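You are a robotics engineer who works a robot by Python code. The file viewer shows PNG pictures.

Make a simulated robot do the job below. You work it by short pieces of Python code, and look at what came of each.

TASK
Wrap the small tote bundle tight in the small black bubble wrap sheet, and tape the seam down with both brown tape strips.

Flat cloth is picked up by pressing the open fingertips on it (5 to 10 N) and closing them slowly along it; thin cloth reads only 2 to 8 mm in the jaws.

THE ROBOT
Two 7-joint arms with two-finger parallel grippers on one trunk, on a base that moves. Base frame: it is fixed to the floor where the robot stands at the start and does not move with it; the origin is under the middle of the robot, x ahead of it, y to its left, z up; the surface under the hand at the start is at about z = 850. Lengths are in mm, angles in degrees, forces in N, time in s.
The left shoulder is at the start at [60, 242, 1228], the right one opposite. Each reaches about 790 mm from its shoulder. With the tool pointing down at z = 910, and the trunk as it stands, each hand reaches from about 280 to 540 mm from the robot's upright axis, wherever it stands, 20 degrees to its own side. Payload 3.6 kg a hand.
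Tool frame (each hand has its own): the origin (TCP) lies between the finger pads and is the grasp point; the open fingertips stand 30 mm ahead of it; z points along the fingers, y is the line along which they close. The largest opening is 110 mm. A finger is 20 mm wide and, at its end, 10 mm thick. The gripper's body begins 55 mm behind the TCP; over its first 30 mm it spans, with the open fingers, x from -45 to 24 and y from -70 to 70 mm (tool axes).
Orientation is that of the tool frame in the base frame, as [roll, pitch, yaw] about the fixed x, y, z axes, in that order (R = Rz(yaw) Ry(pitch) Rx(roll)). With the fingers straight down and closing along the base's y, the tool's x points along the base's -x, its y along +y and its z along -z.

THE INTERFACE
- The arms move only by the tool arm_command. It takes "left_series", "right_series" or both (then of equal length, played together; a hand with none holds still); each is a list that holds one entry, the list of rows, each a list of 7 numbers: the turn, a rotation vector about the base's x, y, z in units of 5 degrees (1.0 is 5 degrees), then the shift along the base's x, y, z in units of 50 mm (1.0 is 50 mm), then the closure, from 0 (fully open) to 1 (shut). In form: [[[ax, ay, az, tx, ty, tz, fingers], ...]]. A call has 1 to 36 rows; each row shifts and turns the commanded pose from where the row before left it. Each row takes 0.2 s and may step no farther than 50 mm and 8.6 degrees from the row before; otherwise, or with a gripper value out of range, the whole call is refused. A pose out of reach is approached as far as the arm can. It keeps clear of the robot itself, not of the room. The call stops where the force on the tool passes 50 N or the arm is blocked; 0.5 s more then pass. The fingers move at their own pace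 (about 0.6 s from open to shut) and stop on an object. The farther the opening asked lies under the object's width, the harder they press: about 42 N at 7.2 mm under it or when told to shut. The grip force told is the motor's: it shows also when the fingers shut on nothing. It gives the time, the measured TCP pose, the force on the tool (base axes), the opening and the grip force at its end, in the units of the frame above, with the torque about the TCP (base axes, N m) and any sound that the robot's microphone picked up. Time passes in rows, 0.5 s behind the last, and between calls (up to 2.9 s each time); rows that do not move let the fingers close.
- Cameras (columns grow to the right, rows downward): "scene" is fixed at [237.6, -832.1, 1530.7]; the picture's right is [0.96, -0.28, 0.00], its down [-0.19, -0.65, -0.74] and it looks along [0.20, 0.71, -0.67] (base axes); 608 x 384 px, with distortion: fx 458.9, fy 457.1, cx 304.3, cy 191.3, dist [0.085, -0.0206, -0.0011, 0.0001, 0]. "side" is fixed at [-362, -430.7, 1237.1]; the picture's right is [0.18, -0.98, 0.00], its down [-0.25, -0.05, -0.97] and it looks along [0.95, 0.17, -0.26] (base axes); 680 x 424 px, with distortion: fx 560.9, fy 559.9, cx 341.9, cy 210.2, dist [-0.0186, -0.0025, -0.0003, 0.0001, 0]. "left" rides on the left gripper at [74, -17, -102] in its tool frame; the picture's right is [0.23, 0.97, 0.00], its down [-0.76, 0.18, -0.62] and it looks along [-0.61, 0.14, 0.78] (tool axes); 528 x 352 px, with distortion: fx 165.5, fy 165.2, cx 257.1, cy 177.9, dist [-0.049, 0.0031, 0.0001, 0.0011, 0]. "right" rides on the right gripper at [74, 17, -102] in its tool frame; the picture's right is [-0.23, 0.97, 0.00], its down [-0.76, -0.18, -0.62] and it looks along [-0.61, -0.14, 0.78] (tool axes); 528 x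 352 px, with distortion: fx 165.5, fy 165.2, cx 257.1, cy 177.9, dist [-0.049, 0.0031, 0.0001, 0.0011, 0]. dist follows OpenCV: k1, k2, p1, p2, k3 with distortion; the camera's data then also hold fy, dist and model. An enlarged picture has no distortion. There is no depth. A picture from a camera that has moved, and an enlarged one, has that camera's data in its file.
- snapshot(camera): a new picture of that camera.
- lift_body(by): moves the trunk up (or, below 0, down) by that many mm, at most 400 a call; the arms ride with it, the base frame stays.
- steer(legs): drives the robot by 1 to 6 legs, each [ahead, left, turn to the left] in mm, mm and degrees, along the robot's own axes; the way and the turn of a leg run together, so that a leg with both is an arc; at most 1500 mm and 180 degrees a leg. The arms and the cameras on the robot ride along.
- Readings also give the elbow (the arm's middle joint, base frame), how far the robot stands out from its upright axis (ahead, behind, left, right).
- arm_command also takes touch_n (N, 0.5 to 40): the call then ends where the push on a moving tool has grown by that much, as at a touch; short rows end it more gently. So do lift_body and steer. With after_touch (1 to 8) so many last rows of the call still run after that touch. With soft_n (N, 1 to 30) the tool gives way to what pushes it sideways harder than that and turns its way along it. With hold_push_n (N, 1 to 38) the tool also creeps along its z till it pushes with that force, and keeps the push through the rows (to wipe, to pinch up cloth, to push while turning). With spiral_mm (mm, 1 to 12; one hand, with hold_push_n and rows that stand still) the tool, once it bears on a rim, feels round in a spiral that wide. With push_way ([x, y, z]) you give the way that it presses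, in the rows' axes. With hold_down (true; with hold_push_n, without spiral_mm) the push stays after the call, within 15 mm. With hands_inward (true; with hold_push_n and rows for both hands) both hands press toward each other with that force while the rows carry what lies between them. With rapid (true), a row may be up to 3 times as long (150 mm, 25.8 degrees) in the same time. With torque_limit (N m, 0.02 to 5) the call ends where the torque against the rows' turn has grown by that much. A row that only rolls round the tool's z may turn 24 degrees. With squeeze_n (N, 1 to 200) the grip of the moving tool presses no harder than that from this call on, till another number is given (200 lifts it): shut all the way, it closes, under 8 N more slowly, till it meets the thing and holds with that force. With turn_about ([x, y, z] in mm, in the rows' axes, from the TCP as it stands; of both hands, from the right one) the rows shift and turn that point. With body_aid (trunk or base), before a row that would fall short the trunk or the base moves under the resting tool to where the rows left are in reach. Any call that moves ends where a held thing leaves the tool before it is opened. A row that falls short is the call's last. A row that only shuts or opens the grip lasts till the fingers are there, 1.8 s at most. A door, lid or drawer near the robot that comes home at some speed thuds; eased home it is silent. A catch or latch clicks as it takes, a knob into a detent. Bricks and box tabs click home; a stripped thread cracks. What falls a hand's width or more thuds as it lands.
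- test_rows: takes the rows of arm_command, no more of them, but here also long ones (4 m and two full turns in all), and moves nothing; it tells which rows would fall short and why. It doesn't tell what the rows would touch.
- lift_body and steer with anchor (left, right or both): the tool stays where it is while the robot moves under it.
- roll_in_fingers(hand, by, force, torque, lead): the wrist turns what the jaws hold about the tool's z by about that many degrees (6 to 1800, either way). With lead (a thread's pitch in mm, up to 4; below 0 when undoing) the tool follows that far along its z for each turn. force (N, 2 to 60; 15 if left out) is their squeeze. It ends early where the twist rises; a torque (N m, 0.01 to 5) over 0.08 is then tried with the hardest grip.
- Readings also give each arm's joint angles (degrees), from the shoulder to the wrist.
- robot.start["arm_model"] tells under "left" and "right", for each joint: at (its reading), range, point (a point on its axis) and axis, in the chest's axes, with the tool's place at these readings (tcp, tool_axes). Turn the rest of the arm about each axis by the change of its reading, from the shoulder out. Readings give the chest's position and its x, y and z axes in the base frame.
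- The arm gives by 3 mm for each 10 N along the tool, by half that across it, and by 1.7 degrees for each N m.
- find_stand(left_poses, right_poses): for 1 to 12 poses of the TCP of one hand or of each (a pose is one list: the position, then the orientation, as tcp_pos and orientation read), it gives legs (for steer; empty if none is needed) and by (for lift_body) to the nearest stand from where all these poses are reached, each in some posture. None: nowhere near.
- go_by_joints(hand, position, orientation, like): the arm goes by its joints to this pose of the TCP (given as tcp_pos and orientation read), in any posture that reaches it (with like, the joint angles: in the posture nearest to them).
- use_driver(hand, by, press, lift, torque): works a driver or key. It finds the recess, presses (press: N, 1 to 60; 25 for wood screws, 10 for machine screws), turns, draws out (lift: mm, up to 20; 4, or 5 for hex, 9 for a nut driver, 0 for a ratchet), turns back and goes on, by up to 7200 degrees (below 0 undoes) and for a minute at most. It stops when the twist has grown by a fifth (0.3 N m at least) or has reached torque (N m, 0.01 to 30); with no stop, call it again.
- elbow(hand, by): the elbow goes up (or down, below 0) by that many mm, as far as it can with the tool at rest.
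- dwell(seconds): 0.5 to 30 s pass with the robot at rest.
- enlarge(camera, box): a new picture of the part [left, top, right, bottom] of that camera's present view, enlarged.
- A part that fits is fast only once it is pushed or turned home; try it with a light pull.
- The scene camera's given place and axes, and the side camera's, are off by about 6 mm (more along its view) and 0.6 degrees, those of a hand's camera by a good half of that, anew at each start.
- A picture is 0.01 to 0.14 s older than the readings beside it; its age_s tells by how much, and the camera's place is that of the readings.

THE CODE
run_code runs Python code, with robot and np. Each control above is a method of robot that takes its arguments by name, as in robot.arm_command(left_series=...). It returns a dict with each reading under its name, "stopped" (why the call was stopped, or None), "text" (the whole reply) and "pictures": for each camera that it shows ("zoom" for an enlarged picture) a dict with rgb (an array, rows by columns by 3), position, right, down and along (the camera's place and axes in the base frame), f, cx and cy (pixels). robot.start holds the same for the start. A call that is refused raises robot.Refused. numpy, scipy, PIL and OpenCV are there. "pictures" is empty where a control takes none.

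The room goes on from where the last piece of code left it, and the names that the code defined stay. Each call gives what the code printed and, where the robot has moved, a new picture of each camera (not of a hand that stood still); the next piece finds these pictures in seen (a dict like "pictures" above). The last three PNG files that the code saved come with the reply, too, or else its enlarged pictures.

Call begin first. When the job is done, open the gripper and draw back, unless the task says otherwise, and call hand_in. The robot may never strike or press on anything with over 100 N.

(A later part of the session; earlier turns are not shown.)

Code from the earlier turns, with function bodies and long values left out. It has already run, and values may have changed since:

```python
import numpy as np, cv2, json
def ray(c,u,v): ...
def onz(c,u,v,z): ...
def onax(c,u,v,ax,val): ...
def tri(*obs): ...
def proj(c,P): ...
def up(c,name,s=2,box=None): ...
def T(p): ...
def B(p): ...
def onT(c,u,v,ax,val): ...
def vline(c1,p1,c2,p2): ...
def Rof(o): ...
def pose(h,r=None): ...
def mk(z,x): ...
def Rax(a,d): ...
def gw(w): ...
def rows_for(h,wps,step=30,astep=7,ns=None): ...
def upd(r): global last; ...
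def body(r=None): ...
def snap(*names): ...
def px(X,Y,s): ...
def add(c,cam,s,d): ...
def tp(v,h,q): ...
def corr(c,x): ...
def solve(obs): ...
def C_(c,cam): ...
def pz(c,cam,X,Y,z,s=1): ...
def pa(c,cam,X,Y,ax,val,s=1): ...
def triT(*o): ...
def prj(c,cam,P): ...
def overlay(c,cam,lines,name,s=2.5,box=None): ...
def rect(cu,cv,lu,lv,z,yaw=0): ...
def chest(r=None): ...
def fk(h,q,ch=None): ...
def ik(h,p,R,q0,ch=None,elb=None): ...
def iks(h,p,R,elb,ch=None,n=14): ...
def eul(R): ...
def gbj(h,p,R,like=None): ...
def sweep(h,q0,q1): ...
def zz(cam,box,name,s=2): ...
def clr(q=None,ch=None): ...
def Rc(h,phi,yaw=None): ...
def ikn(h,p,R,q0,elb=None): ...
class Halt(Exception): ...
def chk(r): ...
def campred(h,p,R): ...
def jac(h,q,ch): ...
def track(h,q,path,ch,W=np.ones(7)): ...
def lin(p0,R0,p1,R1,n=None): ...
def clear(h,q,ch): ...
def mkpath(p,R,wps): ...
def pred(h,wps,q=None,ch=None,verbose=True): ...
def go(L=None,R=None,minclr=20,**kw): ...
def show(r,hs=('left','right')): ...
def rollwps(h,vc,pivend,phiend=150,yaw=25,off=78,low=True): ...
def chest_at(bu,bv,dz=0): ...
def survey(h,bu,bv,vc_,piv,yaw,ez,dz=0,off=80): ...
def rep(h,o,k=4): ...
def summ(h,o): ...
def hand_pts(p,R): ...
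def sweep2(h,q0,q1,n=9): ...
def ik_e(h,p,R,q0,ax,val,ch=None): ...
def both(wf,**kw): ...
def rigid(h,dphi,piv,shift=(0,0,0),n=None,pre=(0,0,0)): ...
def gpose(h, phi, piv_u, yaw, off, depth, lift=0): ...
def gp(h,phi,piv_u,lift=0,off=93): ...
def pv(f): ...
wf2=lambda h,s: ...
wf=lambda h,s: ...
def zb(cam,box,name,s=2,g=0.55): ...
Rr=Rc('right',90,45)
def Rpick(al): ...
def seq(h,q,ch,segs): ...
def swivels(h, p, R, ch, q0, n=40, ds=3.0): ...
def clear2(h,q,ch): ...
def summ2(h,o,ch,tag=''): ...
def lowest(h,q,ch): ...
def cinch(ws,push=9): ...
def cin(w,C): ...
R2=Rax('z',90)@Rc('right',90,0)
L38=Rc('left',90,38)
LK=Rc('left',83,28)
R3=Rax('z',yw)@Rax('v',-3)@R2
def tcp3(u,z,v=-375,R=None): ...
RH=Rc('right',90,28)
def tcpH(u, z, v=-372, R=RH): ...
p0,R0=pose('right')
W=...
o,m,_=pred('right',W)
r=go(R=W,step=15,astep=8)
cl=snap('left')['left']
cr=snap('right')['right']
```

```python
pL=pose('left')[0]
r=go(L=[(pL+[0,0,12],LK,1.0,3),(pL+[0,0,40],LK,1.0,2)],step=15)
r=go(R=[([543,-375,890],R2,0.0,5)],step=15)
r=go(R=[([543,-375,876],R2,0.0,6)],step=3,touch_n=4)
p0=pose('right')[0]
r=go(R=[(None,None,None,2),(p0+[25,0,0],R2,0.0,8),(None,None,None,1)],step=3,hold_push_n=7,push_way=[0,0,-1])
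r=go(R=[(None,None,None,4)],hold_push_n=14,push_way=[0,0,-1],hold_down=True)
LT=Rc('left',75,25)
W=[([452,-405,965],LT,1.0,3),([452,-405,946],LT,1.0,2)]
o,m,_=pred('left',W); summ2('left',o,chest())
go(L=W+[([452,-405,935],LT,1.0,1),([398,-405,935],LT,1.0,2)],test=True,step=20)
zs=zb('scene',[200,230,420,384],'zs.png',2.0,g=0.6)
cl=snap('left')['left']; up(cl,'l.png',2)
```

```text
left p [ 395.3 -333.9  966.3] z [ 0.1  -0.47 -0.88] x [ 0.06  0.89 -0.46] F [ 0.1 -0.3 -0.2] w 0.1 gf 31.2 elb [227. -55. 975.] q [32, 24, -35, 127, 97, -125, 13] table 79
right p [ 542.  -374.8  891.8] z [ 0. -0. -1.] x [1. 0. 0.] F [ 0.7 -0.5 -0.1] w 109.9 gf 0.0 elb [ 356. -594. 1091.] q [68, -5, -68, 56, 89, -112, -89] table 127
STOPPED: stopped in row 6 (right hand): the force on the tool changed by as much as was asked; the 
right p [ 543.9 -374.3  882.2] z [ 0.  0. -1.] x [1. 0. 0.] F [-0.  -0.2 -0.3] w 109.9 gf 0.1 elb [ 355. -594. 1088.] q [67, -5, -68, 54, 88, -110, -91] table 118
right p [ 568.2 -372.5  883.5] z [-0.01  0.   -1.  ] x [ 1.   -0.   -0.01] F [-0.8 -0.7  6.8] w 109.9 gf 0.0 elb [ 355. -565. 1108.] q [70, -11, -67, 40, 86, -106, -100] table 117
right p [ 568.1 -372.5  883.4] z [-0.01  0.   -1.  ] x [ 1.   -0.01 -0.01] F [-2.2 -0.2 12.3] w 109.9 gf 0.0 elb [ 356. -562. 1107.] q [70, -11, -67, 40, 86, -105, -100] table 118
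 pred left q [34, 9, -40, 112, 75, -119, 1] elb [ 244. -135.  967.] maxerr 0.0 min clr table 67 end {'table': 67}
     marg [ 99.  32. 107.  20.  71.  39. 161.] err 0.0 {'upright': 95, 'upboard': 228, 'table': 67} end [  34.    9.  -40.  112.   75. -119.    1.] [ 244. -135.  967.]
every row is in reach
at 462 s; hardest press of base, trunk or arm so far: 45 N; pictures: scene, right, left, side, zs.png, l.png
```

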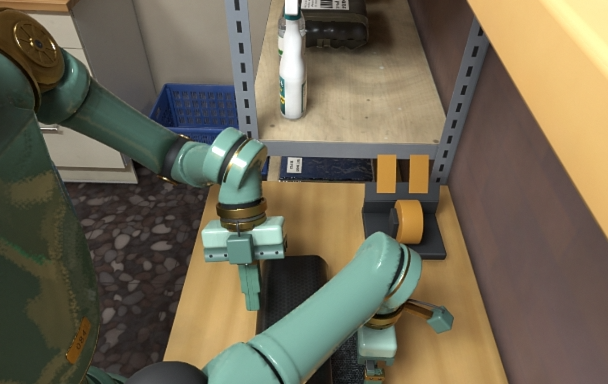

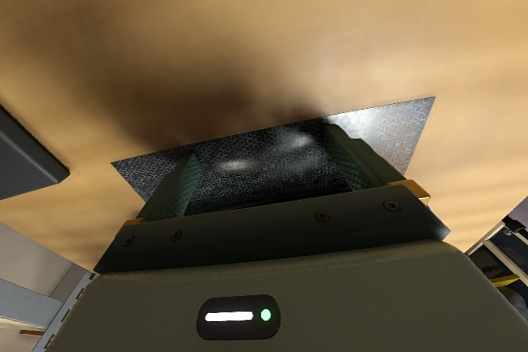

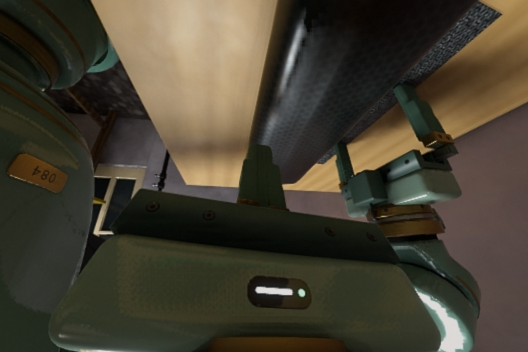

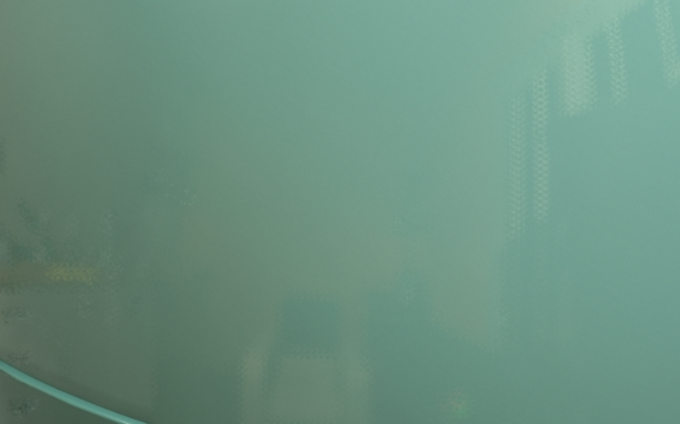

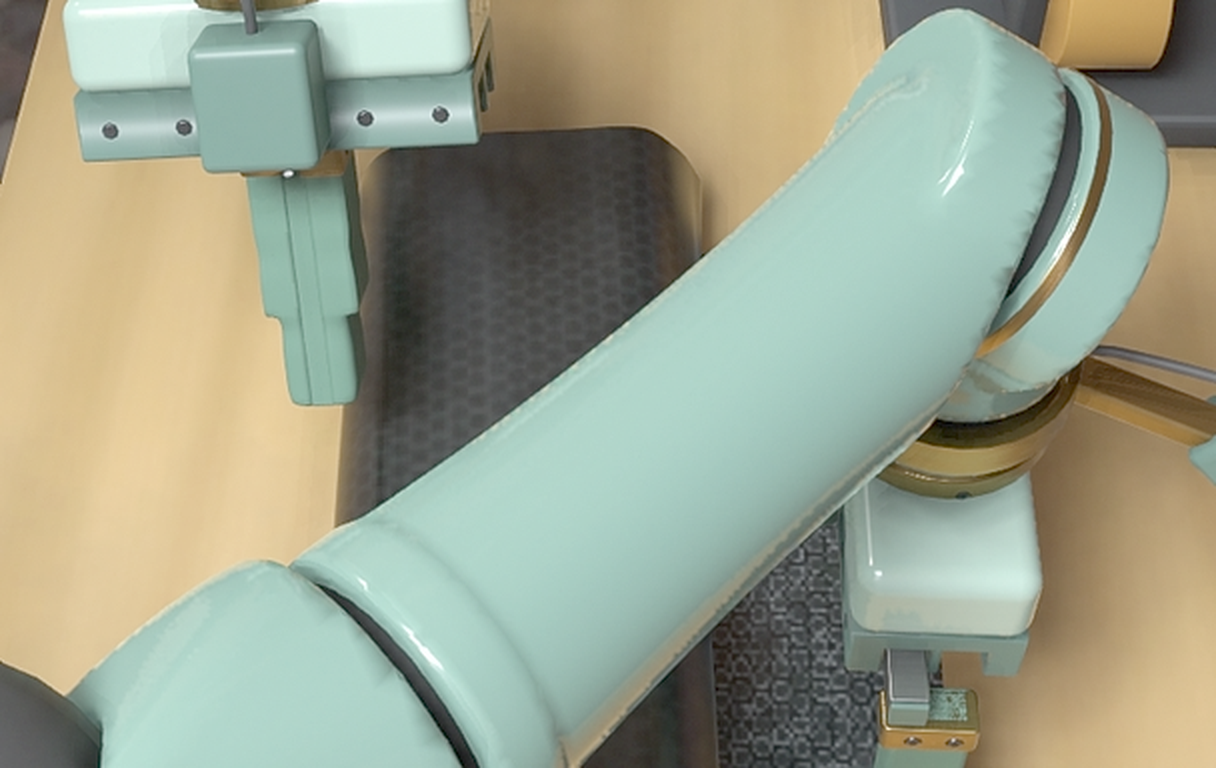

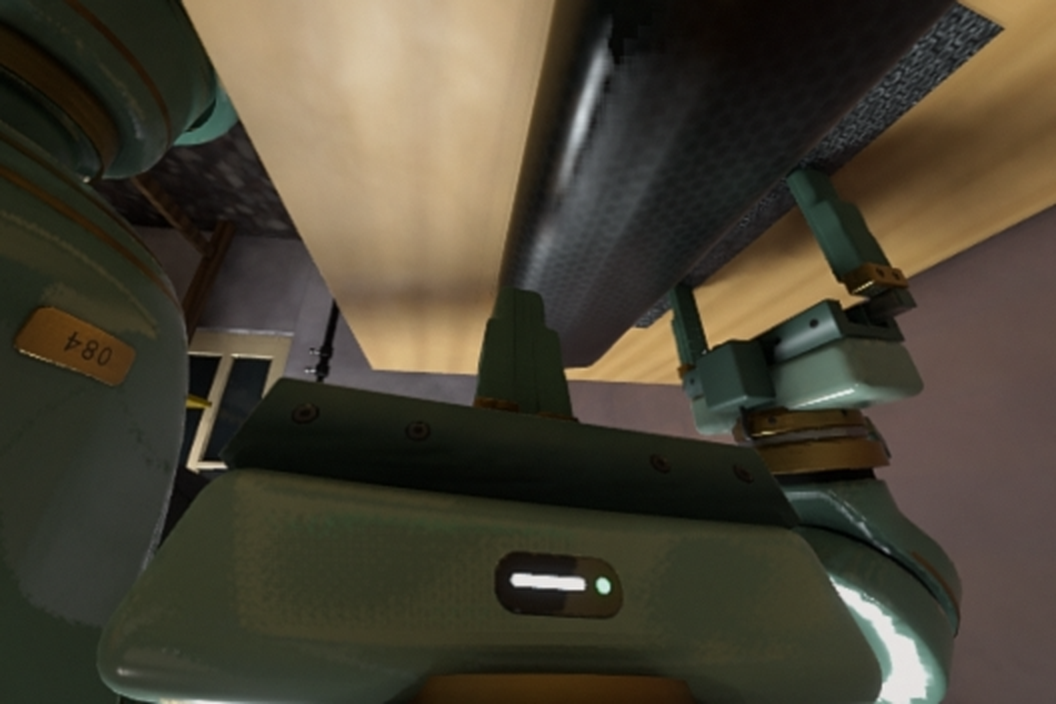

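```python
r=go(L=W,step=20)
r=go(L=[([452,-405,926],LT,1.0,7)],step=3,touch_n=2)
p0=pose('left')[0]
r=go(L=[(None,None,None,1),(p0+[-54,0,0],LT,1.0,14),(None,None,None,1)],step=4,hold_push_n=2.5,push_way=[0,0,-1])
p1=pose('left')[0]
W=[(p1+[0,0,32],LT,1.0,3),([425,-205,958],Rc('left',90,22),0.0,3),([430,-187,905],Rc('left',90,32),0.0,3)]
o,m,_=pred('left',W); summ2('left',o,chest())
r=go(L=W,step=20)
zl=zb('left',[170,80,430,230],'zl.png',2.5)
zs=zb('scene',[200,230,420,384],'zs.png',2.0,g=0.6)
cr=snap('right')['right']; up(cr,'r.png',2)
```

```text
left p [ 451.8 -404.9  946.9] z [ 0.23 -0.42 -0.88] x [ 0.11  0.91 -0.41] F [ 0.6 -0.1 -0.3] w 0.1 gf 30.4 elb [ 247. -136.  967.] q [35, 10, -40, 112, 75, -119, 1] table 69
STOPPED: stopped in row 6 (left hand): the force on the tool changed by as much as was asked; the c
left p [ 453.4 -405.3  935.9] z [ 0.23 -0.42 -0.88] x [ 0.11  0.91 -0.41] F [-0.2  0.2  2. ] w 0.1 gf 31.2 elb [ 241. -134.  965.] q [34, 10, -41, 111, 73, -116, -1] table 66
left p [ 398.  -405.6  933.1] z [ 0.24 -0.42 -0.87] x [ 0.1   0.91 -0.41] F [0.4 0.4 2. ] w 0.1 gf 30.8 elb [ 213. -119.  950.] q [28, 12, -45, 122, 71, -120, 7] table 60
 pred left q [20, 32, -12, 109, 109, -122, -19] elb [167.  -5. 978.] maxerr 0.0 min clr shelf 30 end {'shelf': 34, 'table': 100}
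     marg [ 86.  35. 103.  19.  49.  36. 153.] err 0.0 {'upright': 30, 'upboard': 148, 'table': 64} end [  20.   32.  -12.  109.  109. -122.  -19.] [167.  -5. 978.]
left p [ 431.8 -185.3  905.2] z [-0.   -0.53 -0.85] x [-0.    0.85 -0.53] F [0.5 0.4 0.6] w 109.6 gf 0.0 elb [169.  -1. 982.] q [20, 33, -12, 109, 110, -122, -19] shelf 32
at 474 s; hardest press of base, trunk or arm so far: 45 N; pictures: scene, left, side, zl.png, zs.png, r.png
```

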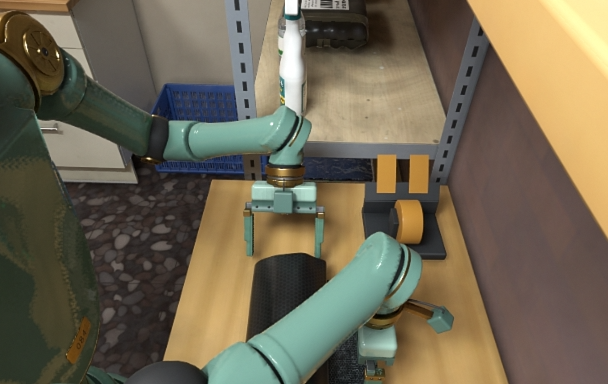

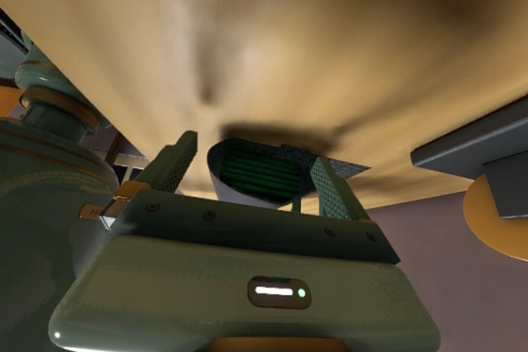

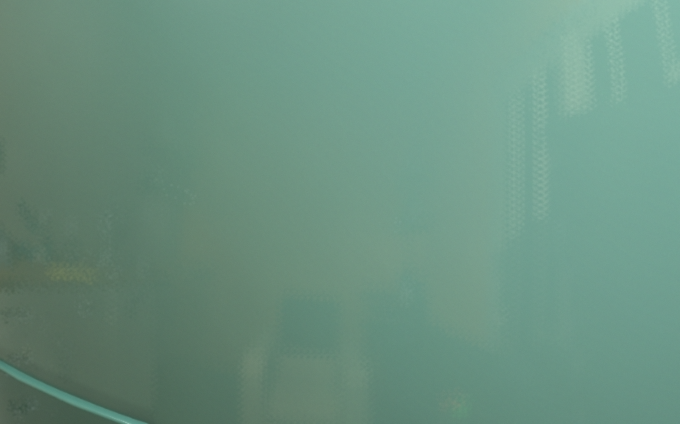

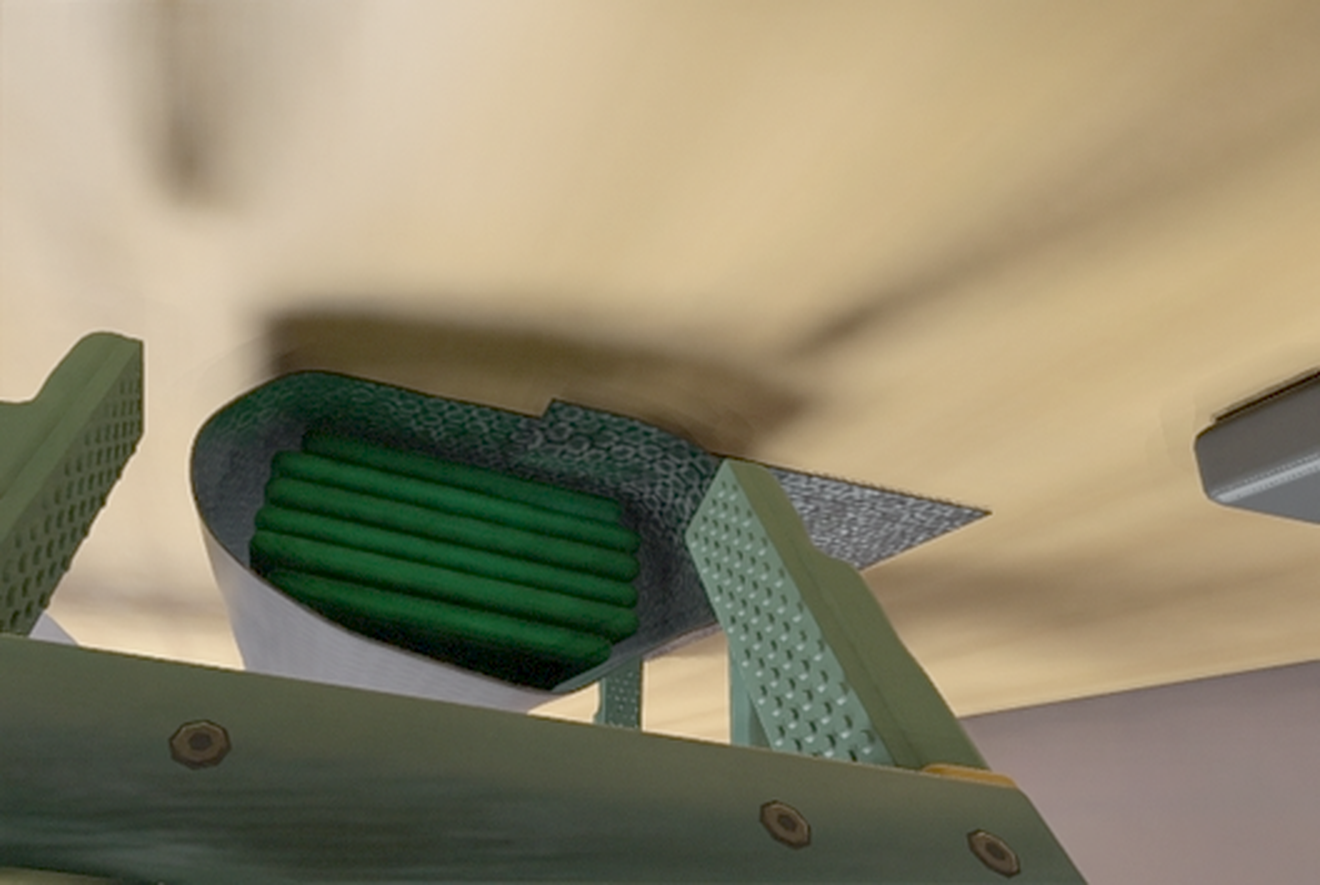

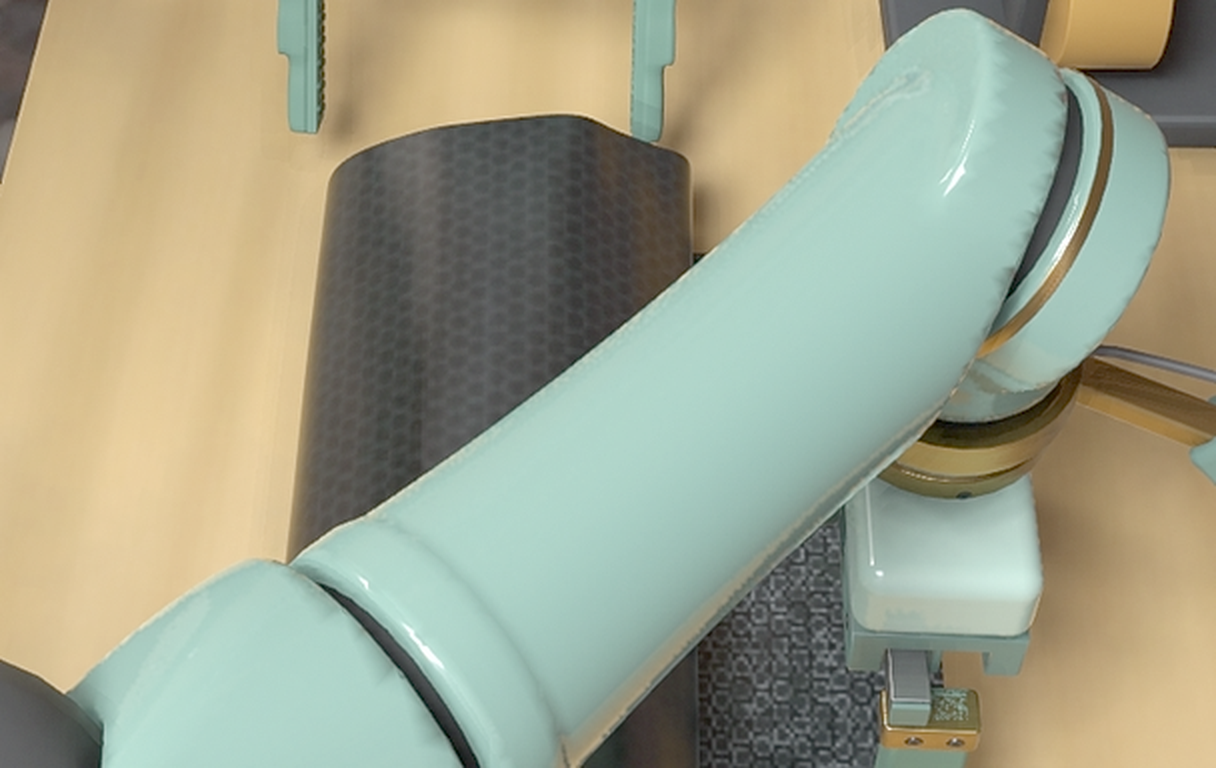

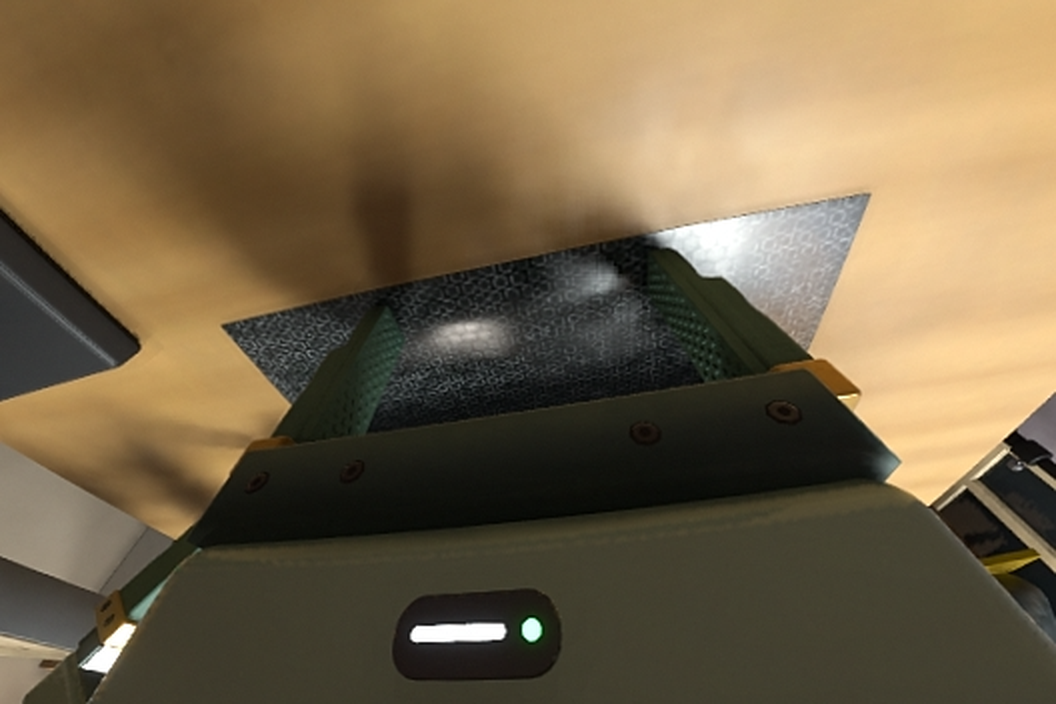

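```python
print('L bundle bottom corners', pz(zl,'left',303,436,856,2.5), pz(zl,'left',622,508,858,2.5),'tip',pz(zl,'left',553,400,856,2.5),'corner',pz(zl,'left',990,513,852,2.5))
for p in [(303,440),(622,512),(270,463),(640,545),(250,550),(637,625)]:
    print(p, pa(zl,'left',*p,1,-252,2.5).round(0))
for p in [(191,460),(250,568),(400,650),(550,692),(650,655),(720,625),(700,450),(300,372)]:
    print(p, pa(zl,'left',*p,1,-222,2.5).round(0))
print('near silhouette',[pz(zs,'scene',*p,880,2).round(1) for p in [(329,185),(308,380),(287,560)]])
print('far silhouette',[pz(zs,'scene',*p,880,2).round(1) for p in [(691,170),(693,250),(698,660),(699,766)]])
print('flap corners',pz(cr,'right',222,325,852,2),pz(cr,'right',870,194,852,2))
```

```text
L bundle bottom corners [ 402.2 -253.6  856. ] [ 491.9 -255.4  858. ] tip [ 456.6 -212.3  856. ] corner [ 583.6 -228.2  852. ]
(303, 440) [ 403. -252.  858.]
(622, 512) [ 491. -252.  861.]
(270, 463) [ 396. -252.  866.]
(640, 545) [ 496. -252.  869.]
(250, 550) [ 395. -252.  890.]
(637, 625) [ 496. -252.  892.]
(191, 460) [ 382. -222.  882.]
(250, 568) [ 398. -222.  903.]
(400, 650) [ 431. -222.  915.]
(550, 692) [ 464. -222.  919.]
(650, 655) [ 486. -222.  908.]
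(720, 625) [ 502. -222.  898.]
(700, 450) [ 497. -222.  855.]
(300, 372) [ 401. -222.  856.]
near silhouette [array([ 380.4, -228.3,  880. ]), array([ 382.5, -307. ,  880. ]), array([ 383.8, -370.3,  880. ])]
far silhouette [array([ 506.6, -216.7,  880. ]), array([ 507.2, -250.8,  880. ]), array([ 508.5, -397.4,  880. ]), array([ 508.7, -429. ,  880. ])]
flap corners [ 585.3 -234.4  852. ] [ 583.6 -515.5  852. ]
at 474 s; hardest press of base, trunk or arm so far: 45 N; pictures: none, as the robot has not moved
```

```python
W=[([460,-190,900],L38,1.0,4),([473,-215,892],L38,1.0,3)]
o,m,_=pred('left',W); summ2('left',o,chest())
r=go(L=W,step=15)
r=go(L=[([473,-215,875],L38,1.0,7)],step=3,touch_n=2.5)
p0=pose('left')[0]
r=go(L=[(None,None,None,2),(p0+[-24,-3,0],L38,1.0,8),(None,None,None,1)],step=3,hold_push_n=4,push_way=[0,0,-1])
zl0=zb('left',[170,110,400,240],'zl0.png',2.5)
p1=pose('left')[0]
r=go(L=[(p1+[0,3,9],L38,1.0,2),([440,-188,897],L38,1.0,3),([430,-187,905],Rc('left',90,32),0.0,3)],step=15)
zl=zb('left',[170,80,430,230],'zl.png',2.5)
```

```text
pred left q [25, 24, -12, 96, 106, -120, -26] elb [198. -43. 970.] maxerr 0.0 min clr shelf 30 end {'shelf': 51, 'table': 80}
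     marg [ 89.  47. 135.  45.  53.  43. 146.] err 0.0 {'upright': 30, 'upboard': 181, 'table': 80} end [  25.   24.  -12.   96.  106. -120.  -26.] [198. -43. 970.]
left p [ 473.6 -215.3  891.8] z [-0.   -0.61 -0.79] x [ 0.    0.79 -0.61] F [ 0.2 -0.5 -0.2] w 0.0 gf 28.3 elb [200. -42. 969.] q [26, 24, -12, 97, 106, -120, -26] shelf 51
STOPPED: stopped in row 6 (left hand): the force on the tool changed by as much as was asked; the c
left p [ 472.6 -215.9  881.7] z [ 0.   -0.61 -0.79] x [-0.    0.79 -0.61] F [ 0.1 -0.5  0.7] w 0.0 gf 29.0 elb [196. -46. 965.] q [24, 24, -12, 96, 105, -119, -28] shelf 53
left p [ 449.1 -218.1  881.4] z [ 0.01 -0.62 -0.79] x [ 0.01  0.79 -0.62] F [1.8 1.4 3.8] w 0.0 gf 29.1 elb [175. -39. 961.] q [20, 25, -11, 102, 105, -117, -27] shelf 55
left p [ 430.8 -188.2  903.5] z [-0.01 -0.53 -0.85] x [-0.01  0.85 -0.53] F [0.7 0.2 0.1] w 110.0 gf 0.1 elb [169.   0. 981.] q [20, 33, -12, 109, 109, -121, -19] shelf 32
at 482 s; hardest press of base, trunk or arm so far: 45 N; pictures: scene, side, zl0.png, zl.png
```

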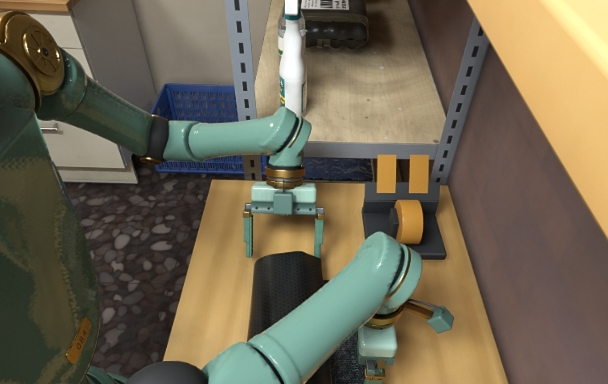

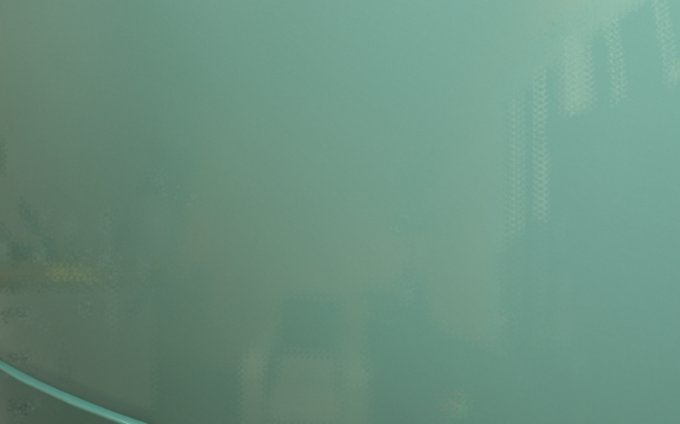

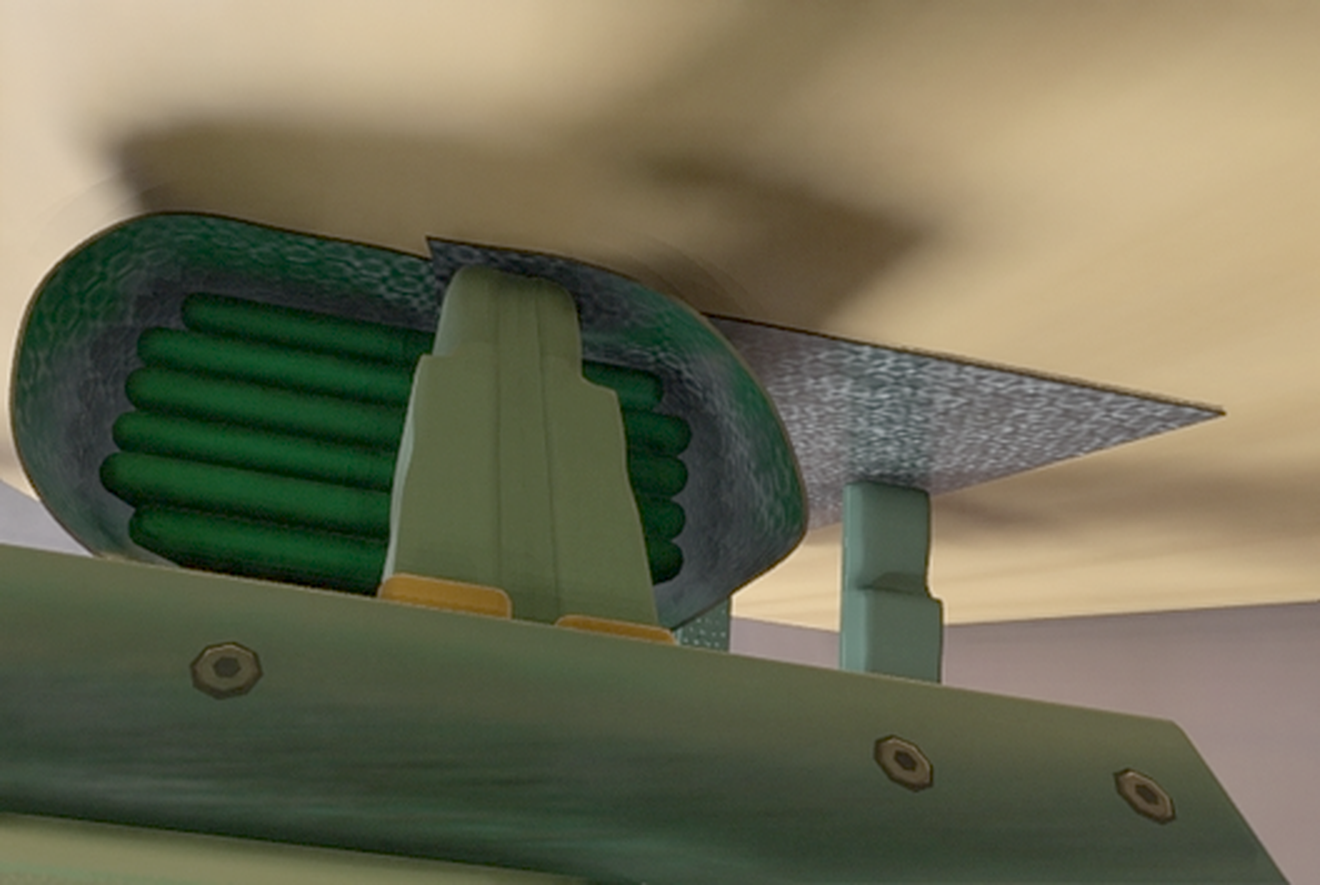

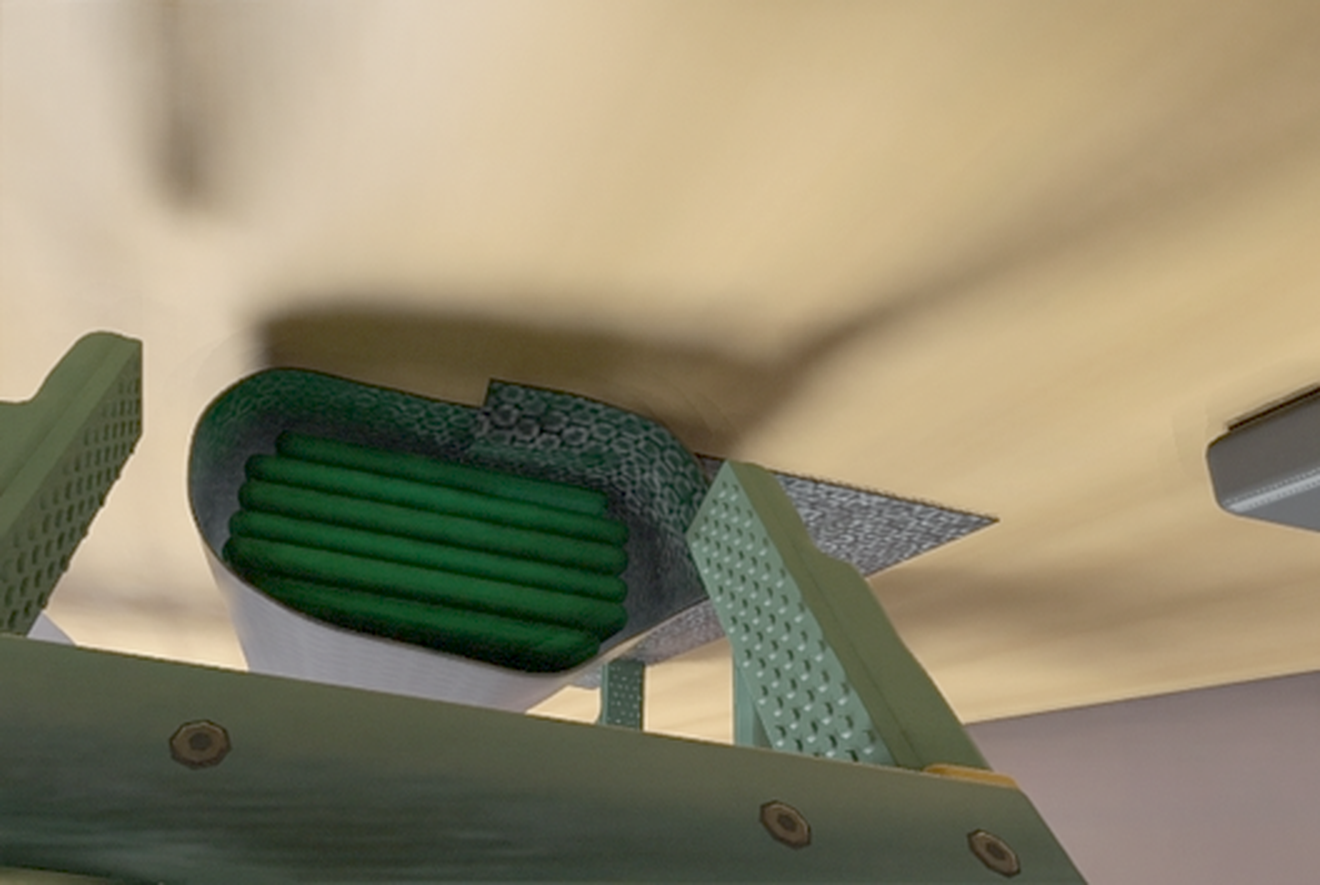

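```python
print('L bundle bottom corners', pz(zl,'left',276,434,856,2.5), pz(zl,'left',610,497,858,2.5),'tip',pz(zl,'left',490,380,856,2.5),'corner',pz(zl,'left',999,520,852,2.5))
p0,R0=pose('right')
W=[(p0+[0,0,20],None,0.0,2),([555,-400,960],None,0.0,2),([500,-500,975],Rc('right',90,15),0.0,3),([440,-570,960],Rr,0.0,3),([440,-565,900],Rr,0.0,3),(None,None,None,1)]
o,m,_=pred('right',W); summ2('right',o,chest())
r=go(R=W,step=22,astep=8)
zr=zb('right',[130,90,360,220],'zr.png',2.5)
zs=zb('scene',[200,230,420,384],'zs.png',2.0,g=0.6)
```

```text
L bundle bottom corners [ 395.1 -252.8  856. ] [ 484.1 -246.3  858. ] tip [ 440.3 -207.6  856. ] corner [ 584.1 -226.6  852. ]
 pred right q [33, 47, -42, 105, 111, -78, -36] elb [ 201. -863. 1035.] maxerr 0.0 min clr lamp 53 end {'lamp': 75, 'table': 96}
     marg [97. 13. 81. 33. 48. 39. 75.] err 0.0 {'lamp': 53, 'table': 96} end [ 33.  47. -42. 105. 111. -78. -36.] [ 201. -863. 1035.]
right p [ 439.2 -566.3  892.5] z [-0.01  0.71 -0.71] x [-0.   -0.71 -0.71] F [ 0.1 -0.5  0.5] w 109.9 gf 0.0 elb [ 200. -867. 1034.] q [33, 47, -43, 104, 111, -77, -37] lamp 73
at 488 s; hardest press of base, trunk or arm so far: 45 N; pictures: scene, right, side, zr.png, zs.png
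```

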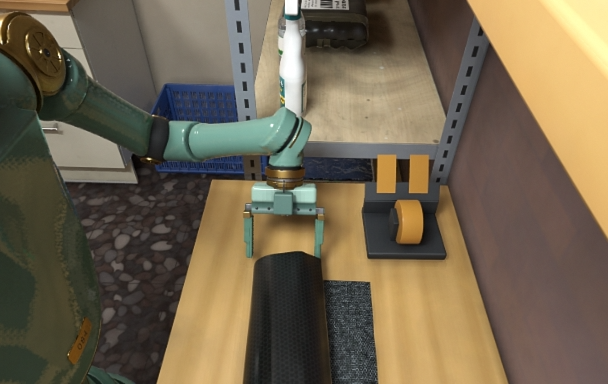

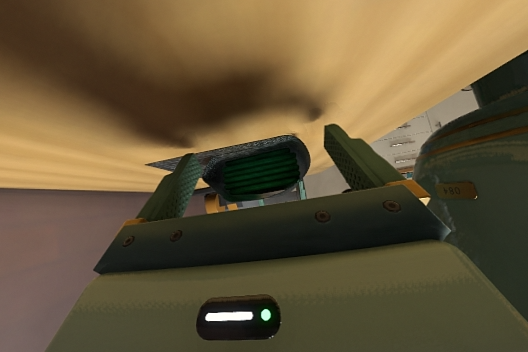

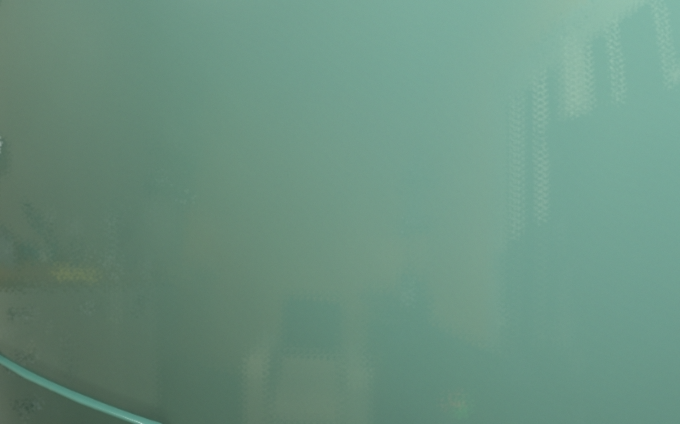

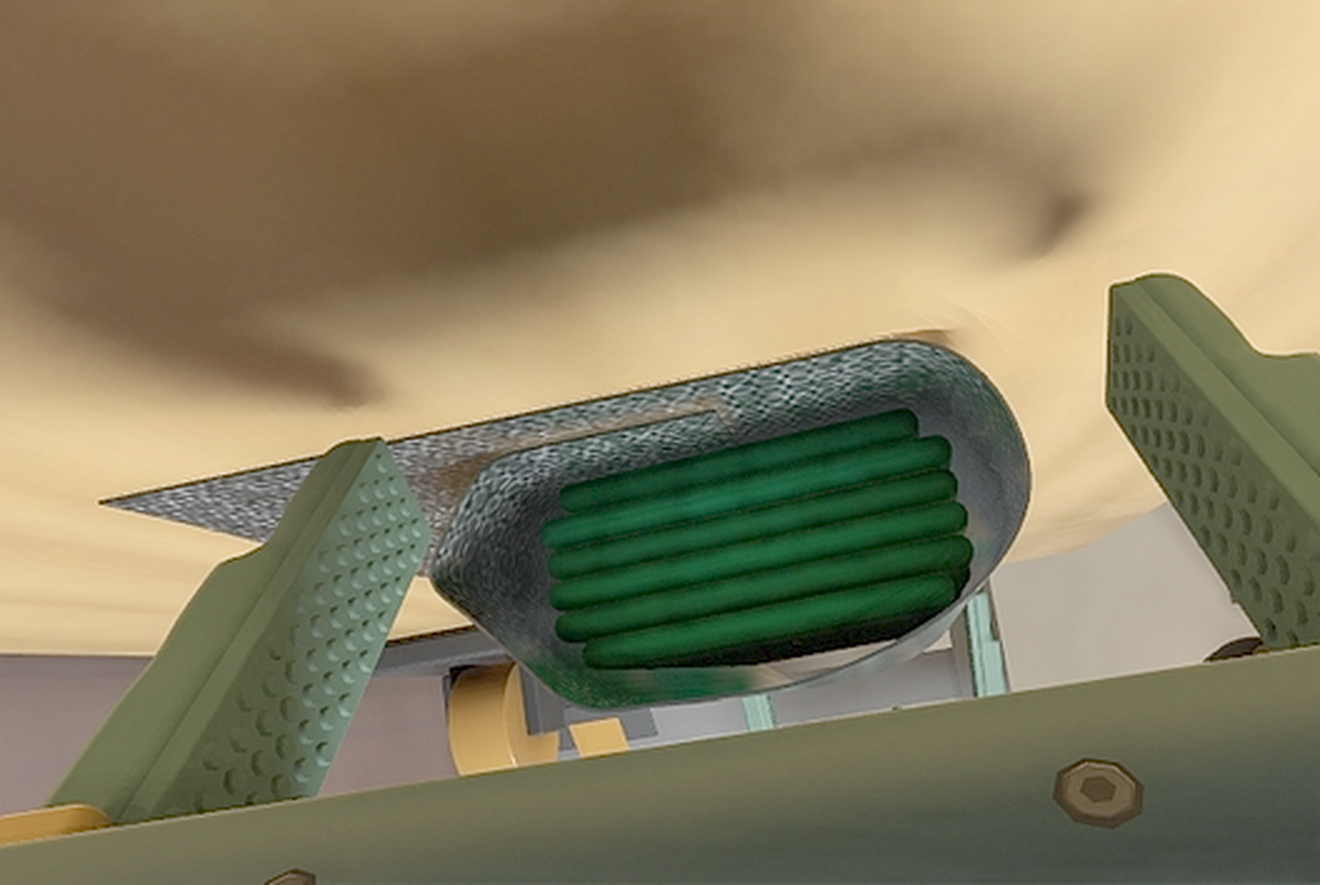

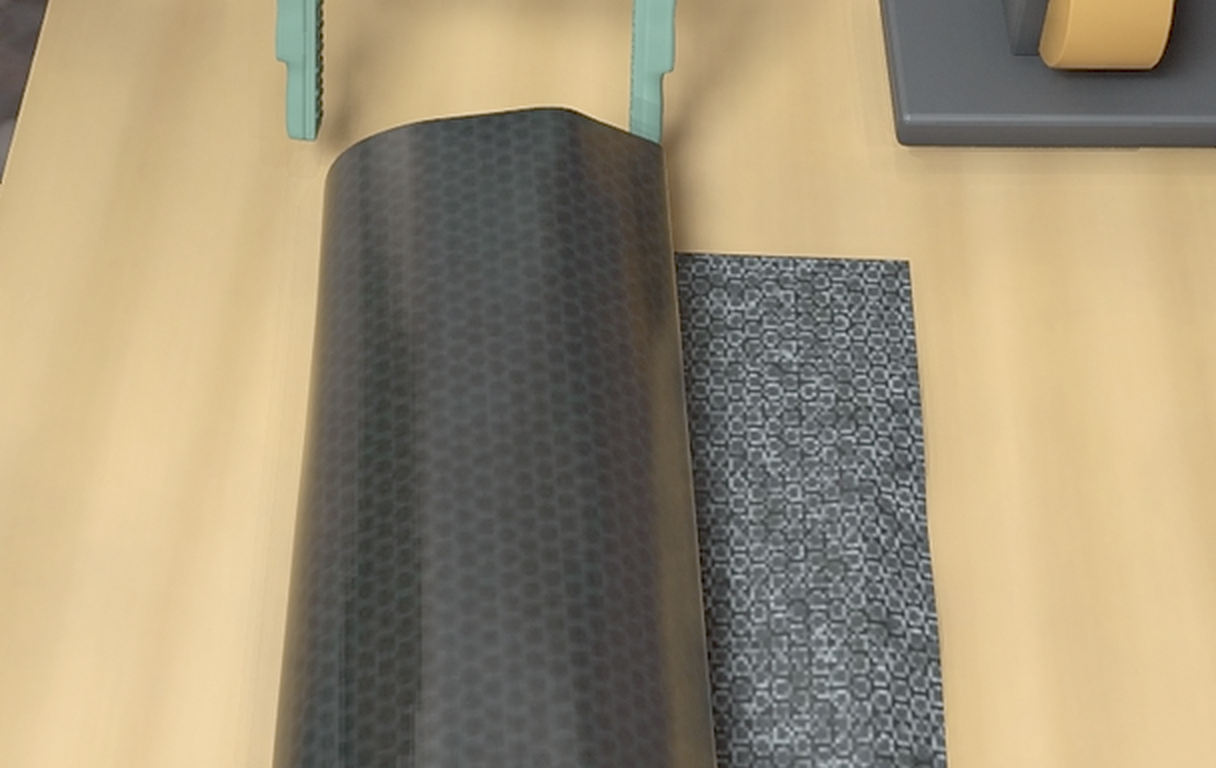

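```python
print('R tip',pz(zr,'right',718,410,856,2.5),'corner',pz(zr,'right',99,502,852,2.5),'bundle',pz(zr,'right',560,492,858,2.5), pz(zr,'right',918,412,856,2.5))
print('flap',pz(zs,'scene',908,262,852,2),pz(zs,'scene',946,766,852,2),'far sil',pz(zs,'scene',707,660,880,2))
C=np.array([555.,-378,853.]); p,R=cin(22,C)
W=[([440,-565,965],Rr,gw(22),3),([520,-450,965],Rc('right',95,20),gw(22),3),(p+[0,0,65],R,gw(22),3),(p+[0,0,12],R,gw(22),4)]
o,m,_=pred('right',W); summ2('right',o,chest())
r=go(R=W,step=20,astep=8)
r=go(R=[(p+[0,0,-5],R,gw(22),6)],step=3,touch_n=3)
r=go(R=[(None,None,None,4)],hold_push_n=15,push_way=[0,0,-1])
p,R=pose('right'); C=p+R@[8,-17,30]; print('C',C)
def cinch(ws,push=15):
    W=[]
    for w in ws:
        p,R=cin(w,C); W.append((p,R,gw(w),1))
    W.append((None,None,None,2))
    return go(R=W,step=30,hold_push_n=push,push_way=[0,0,-1],hold_down=True)
r=cinch(np.arange(26,51,4))
print(r['right_moment'])
zl=zb('left',[170,80,430,230],'zl.png',2.5)
cr=snap('right')['right']; up(cr,'r.png',2)
```

```text
R tip [ 446.2 -502.   856. ] corner [ 583.  -511.1  852. ] bundle [ 493.5 -467.2  858. ] [ 403.2 -470.2  856. ]
flap [ 584.4 -232.5  852. ] [ 583.2 -413.5  852. ] far sil [ 511.1 -397.3  880. ]
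 pred right q [72, -3, -68, 43, 111, -106, -13] elb [ 368. -605. 1110.] maxerr 0.0 min clr lamp 52 end {}
     marg [ 94.  20.  79.  32.  46.  52. 138.] err 0.0 {'lamp': 52, 'table': 112} end [  72.   -3.  -68.   43.  111. -106.  -13.] [ 368. -605. 1110.]
right p [ 548.3 -377.2  897.8] z [-0.25  0.26 -0.93] x [-0.06 -0.97 -0.25] F [ 0.6 -0.1  0.8] w 21.6 gf 0.1 elb [ 371. -602. 1111.] q [72, -4, -68, 43, 111, -105, -14] table 125
STOPPED: stopped in row 6 (right hand): the force on the tool changed by as much as was asked; the 
right p [ 546.8 -379.5  887.9] z [-0.24  0.26 -0.93] x [-0.06 -0.97 -0.25] F [0.6 0.1 0.3] w 21.6 gf 0.2 elb [ 366. -603. 1104.] q [71, -4, -69, 42, 110, -104, -15] table 115
right p [ 546.3 -378.8  885.7] z [-0.24  0.26 -0.94] x [-0.06 -0.97 -0.25] F [-1.5 -1.7 14.8] w 21.3 gf 0.1 elb [ 364. -604. 1108.] q [71, -4, -68, 42, 109, -103, -16] table 113
C [ 555.1 -378.8  851.4]
right p [ 533.6 -378.2  889.4] z [-0.21  0.26 -0.94] x [-0.06 -0.97 -0.25] F [ 2.6  0.5 14.3] w 49.4 gf 0.1 elb [ 365. -621. 1095.] q [69, 0, -70, 52, 108, -103, -10] table 117
[-0.16, -0.4, -0.01]
at 497 s; hardest press of base, trunk or arm so far: 45 N; pictures: scene, right, side, zl.png, r.png
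```

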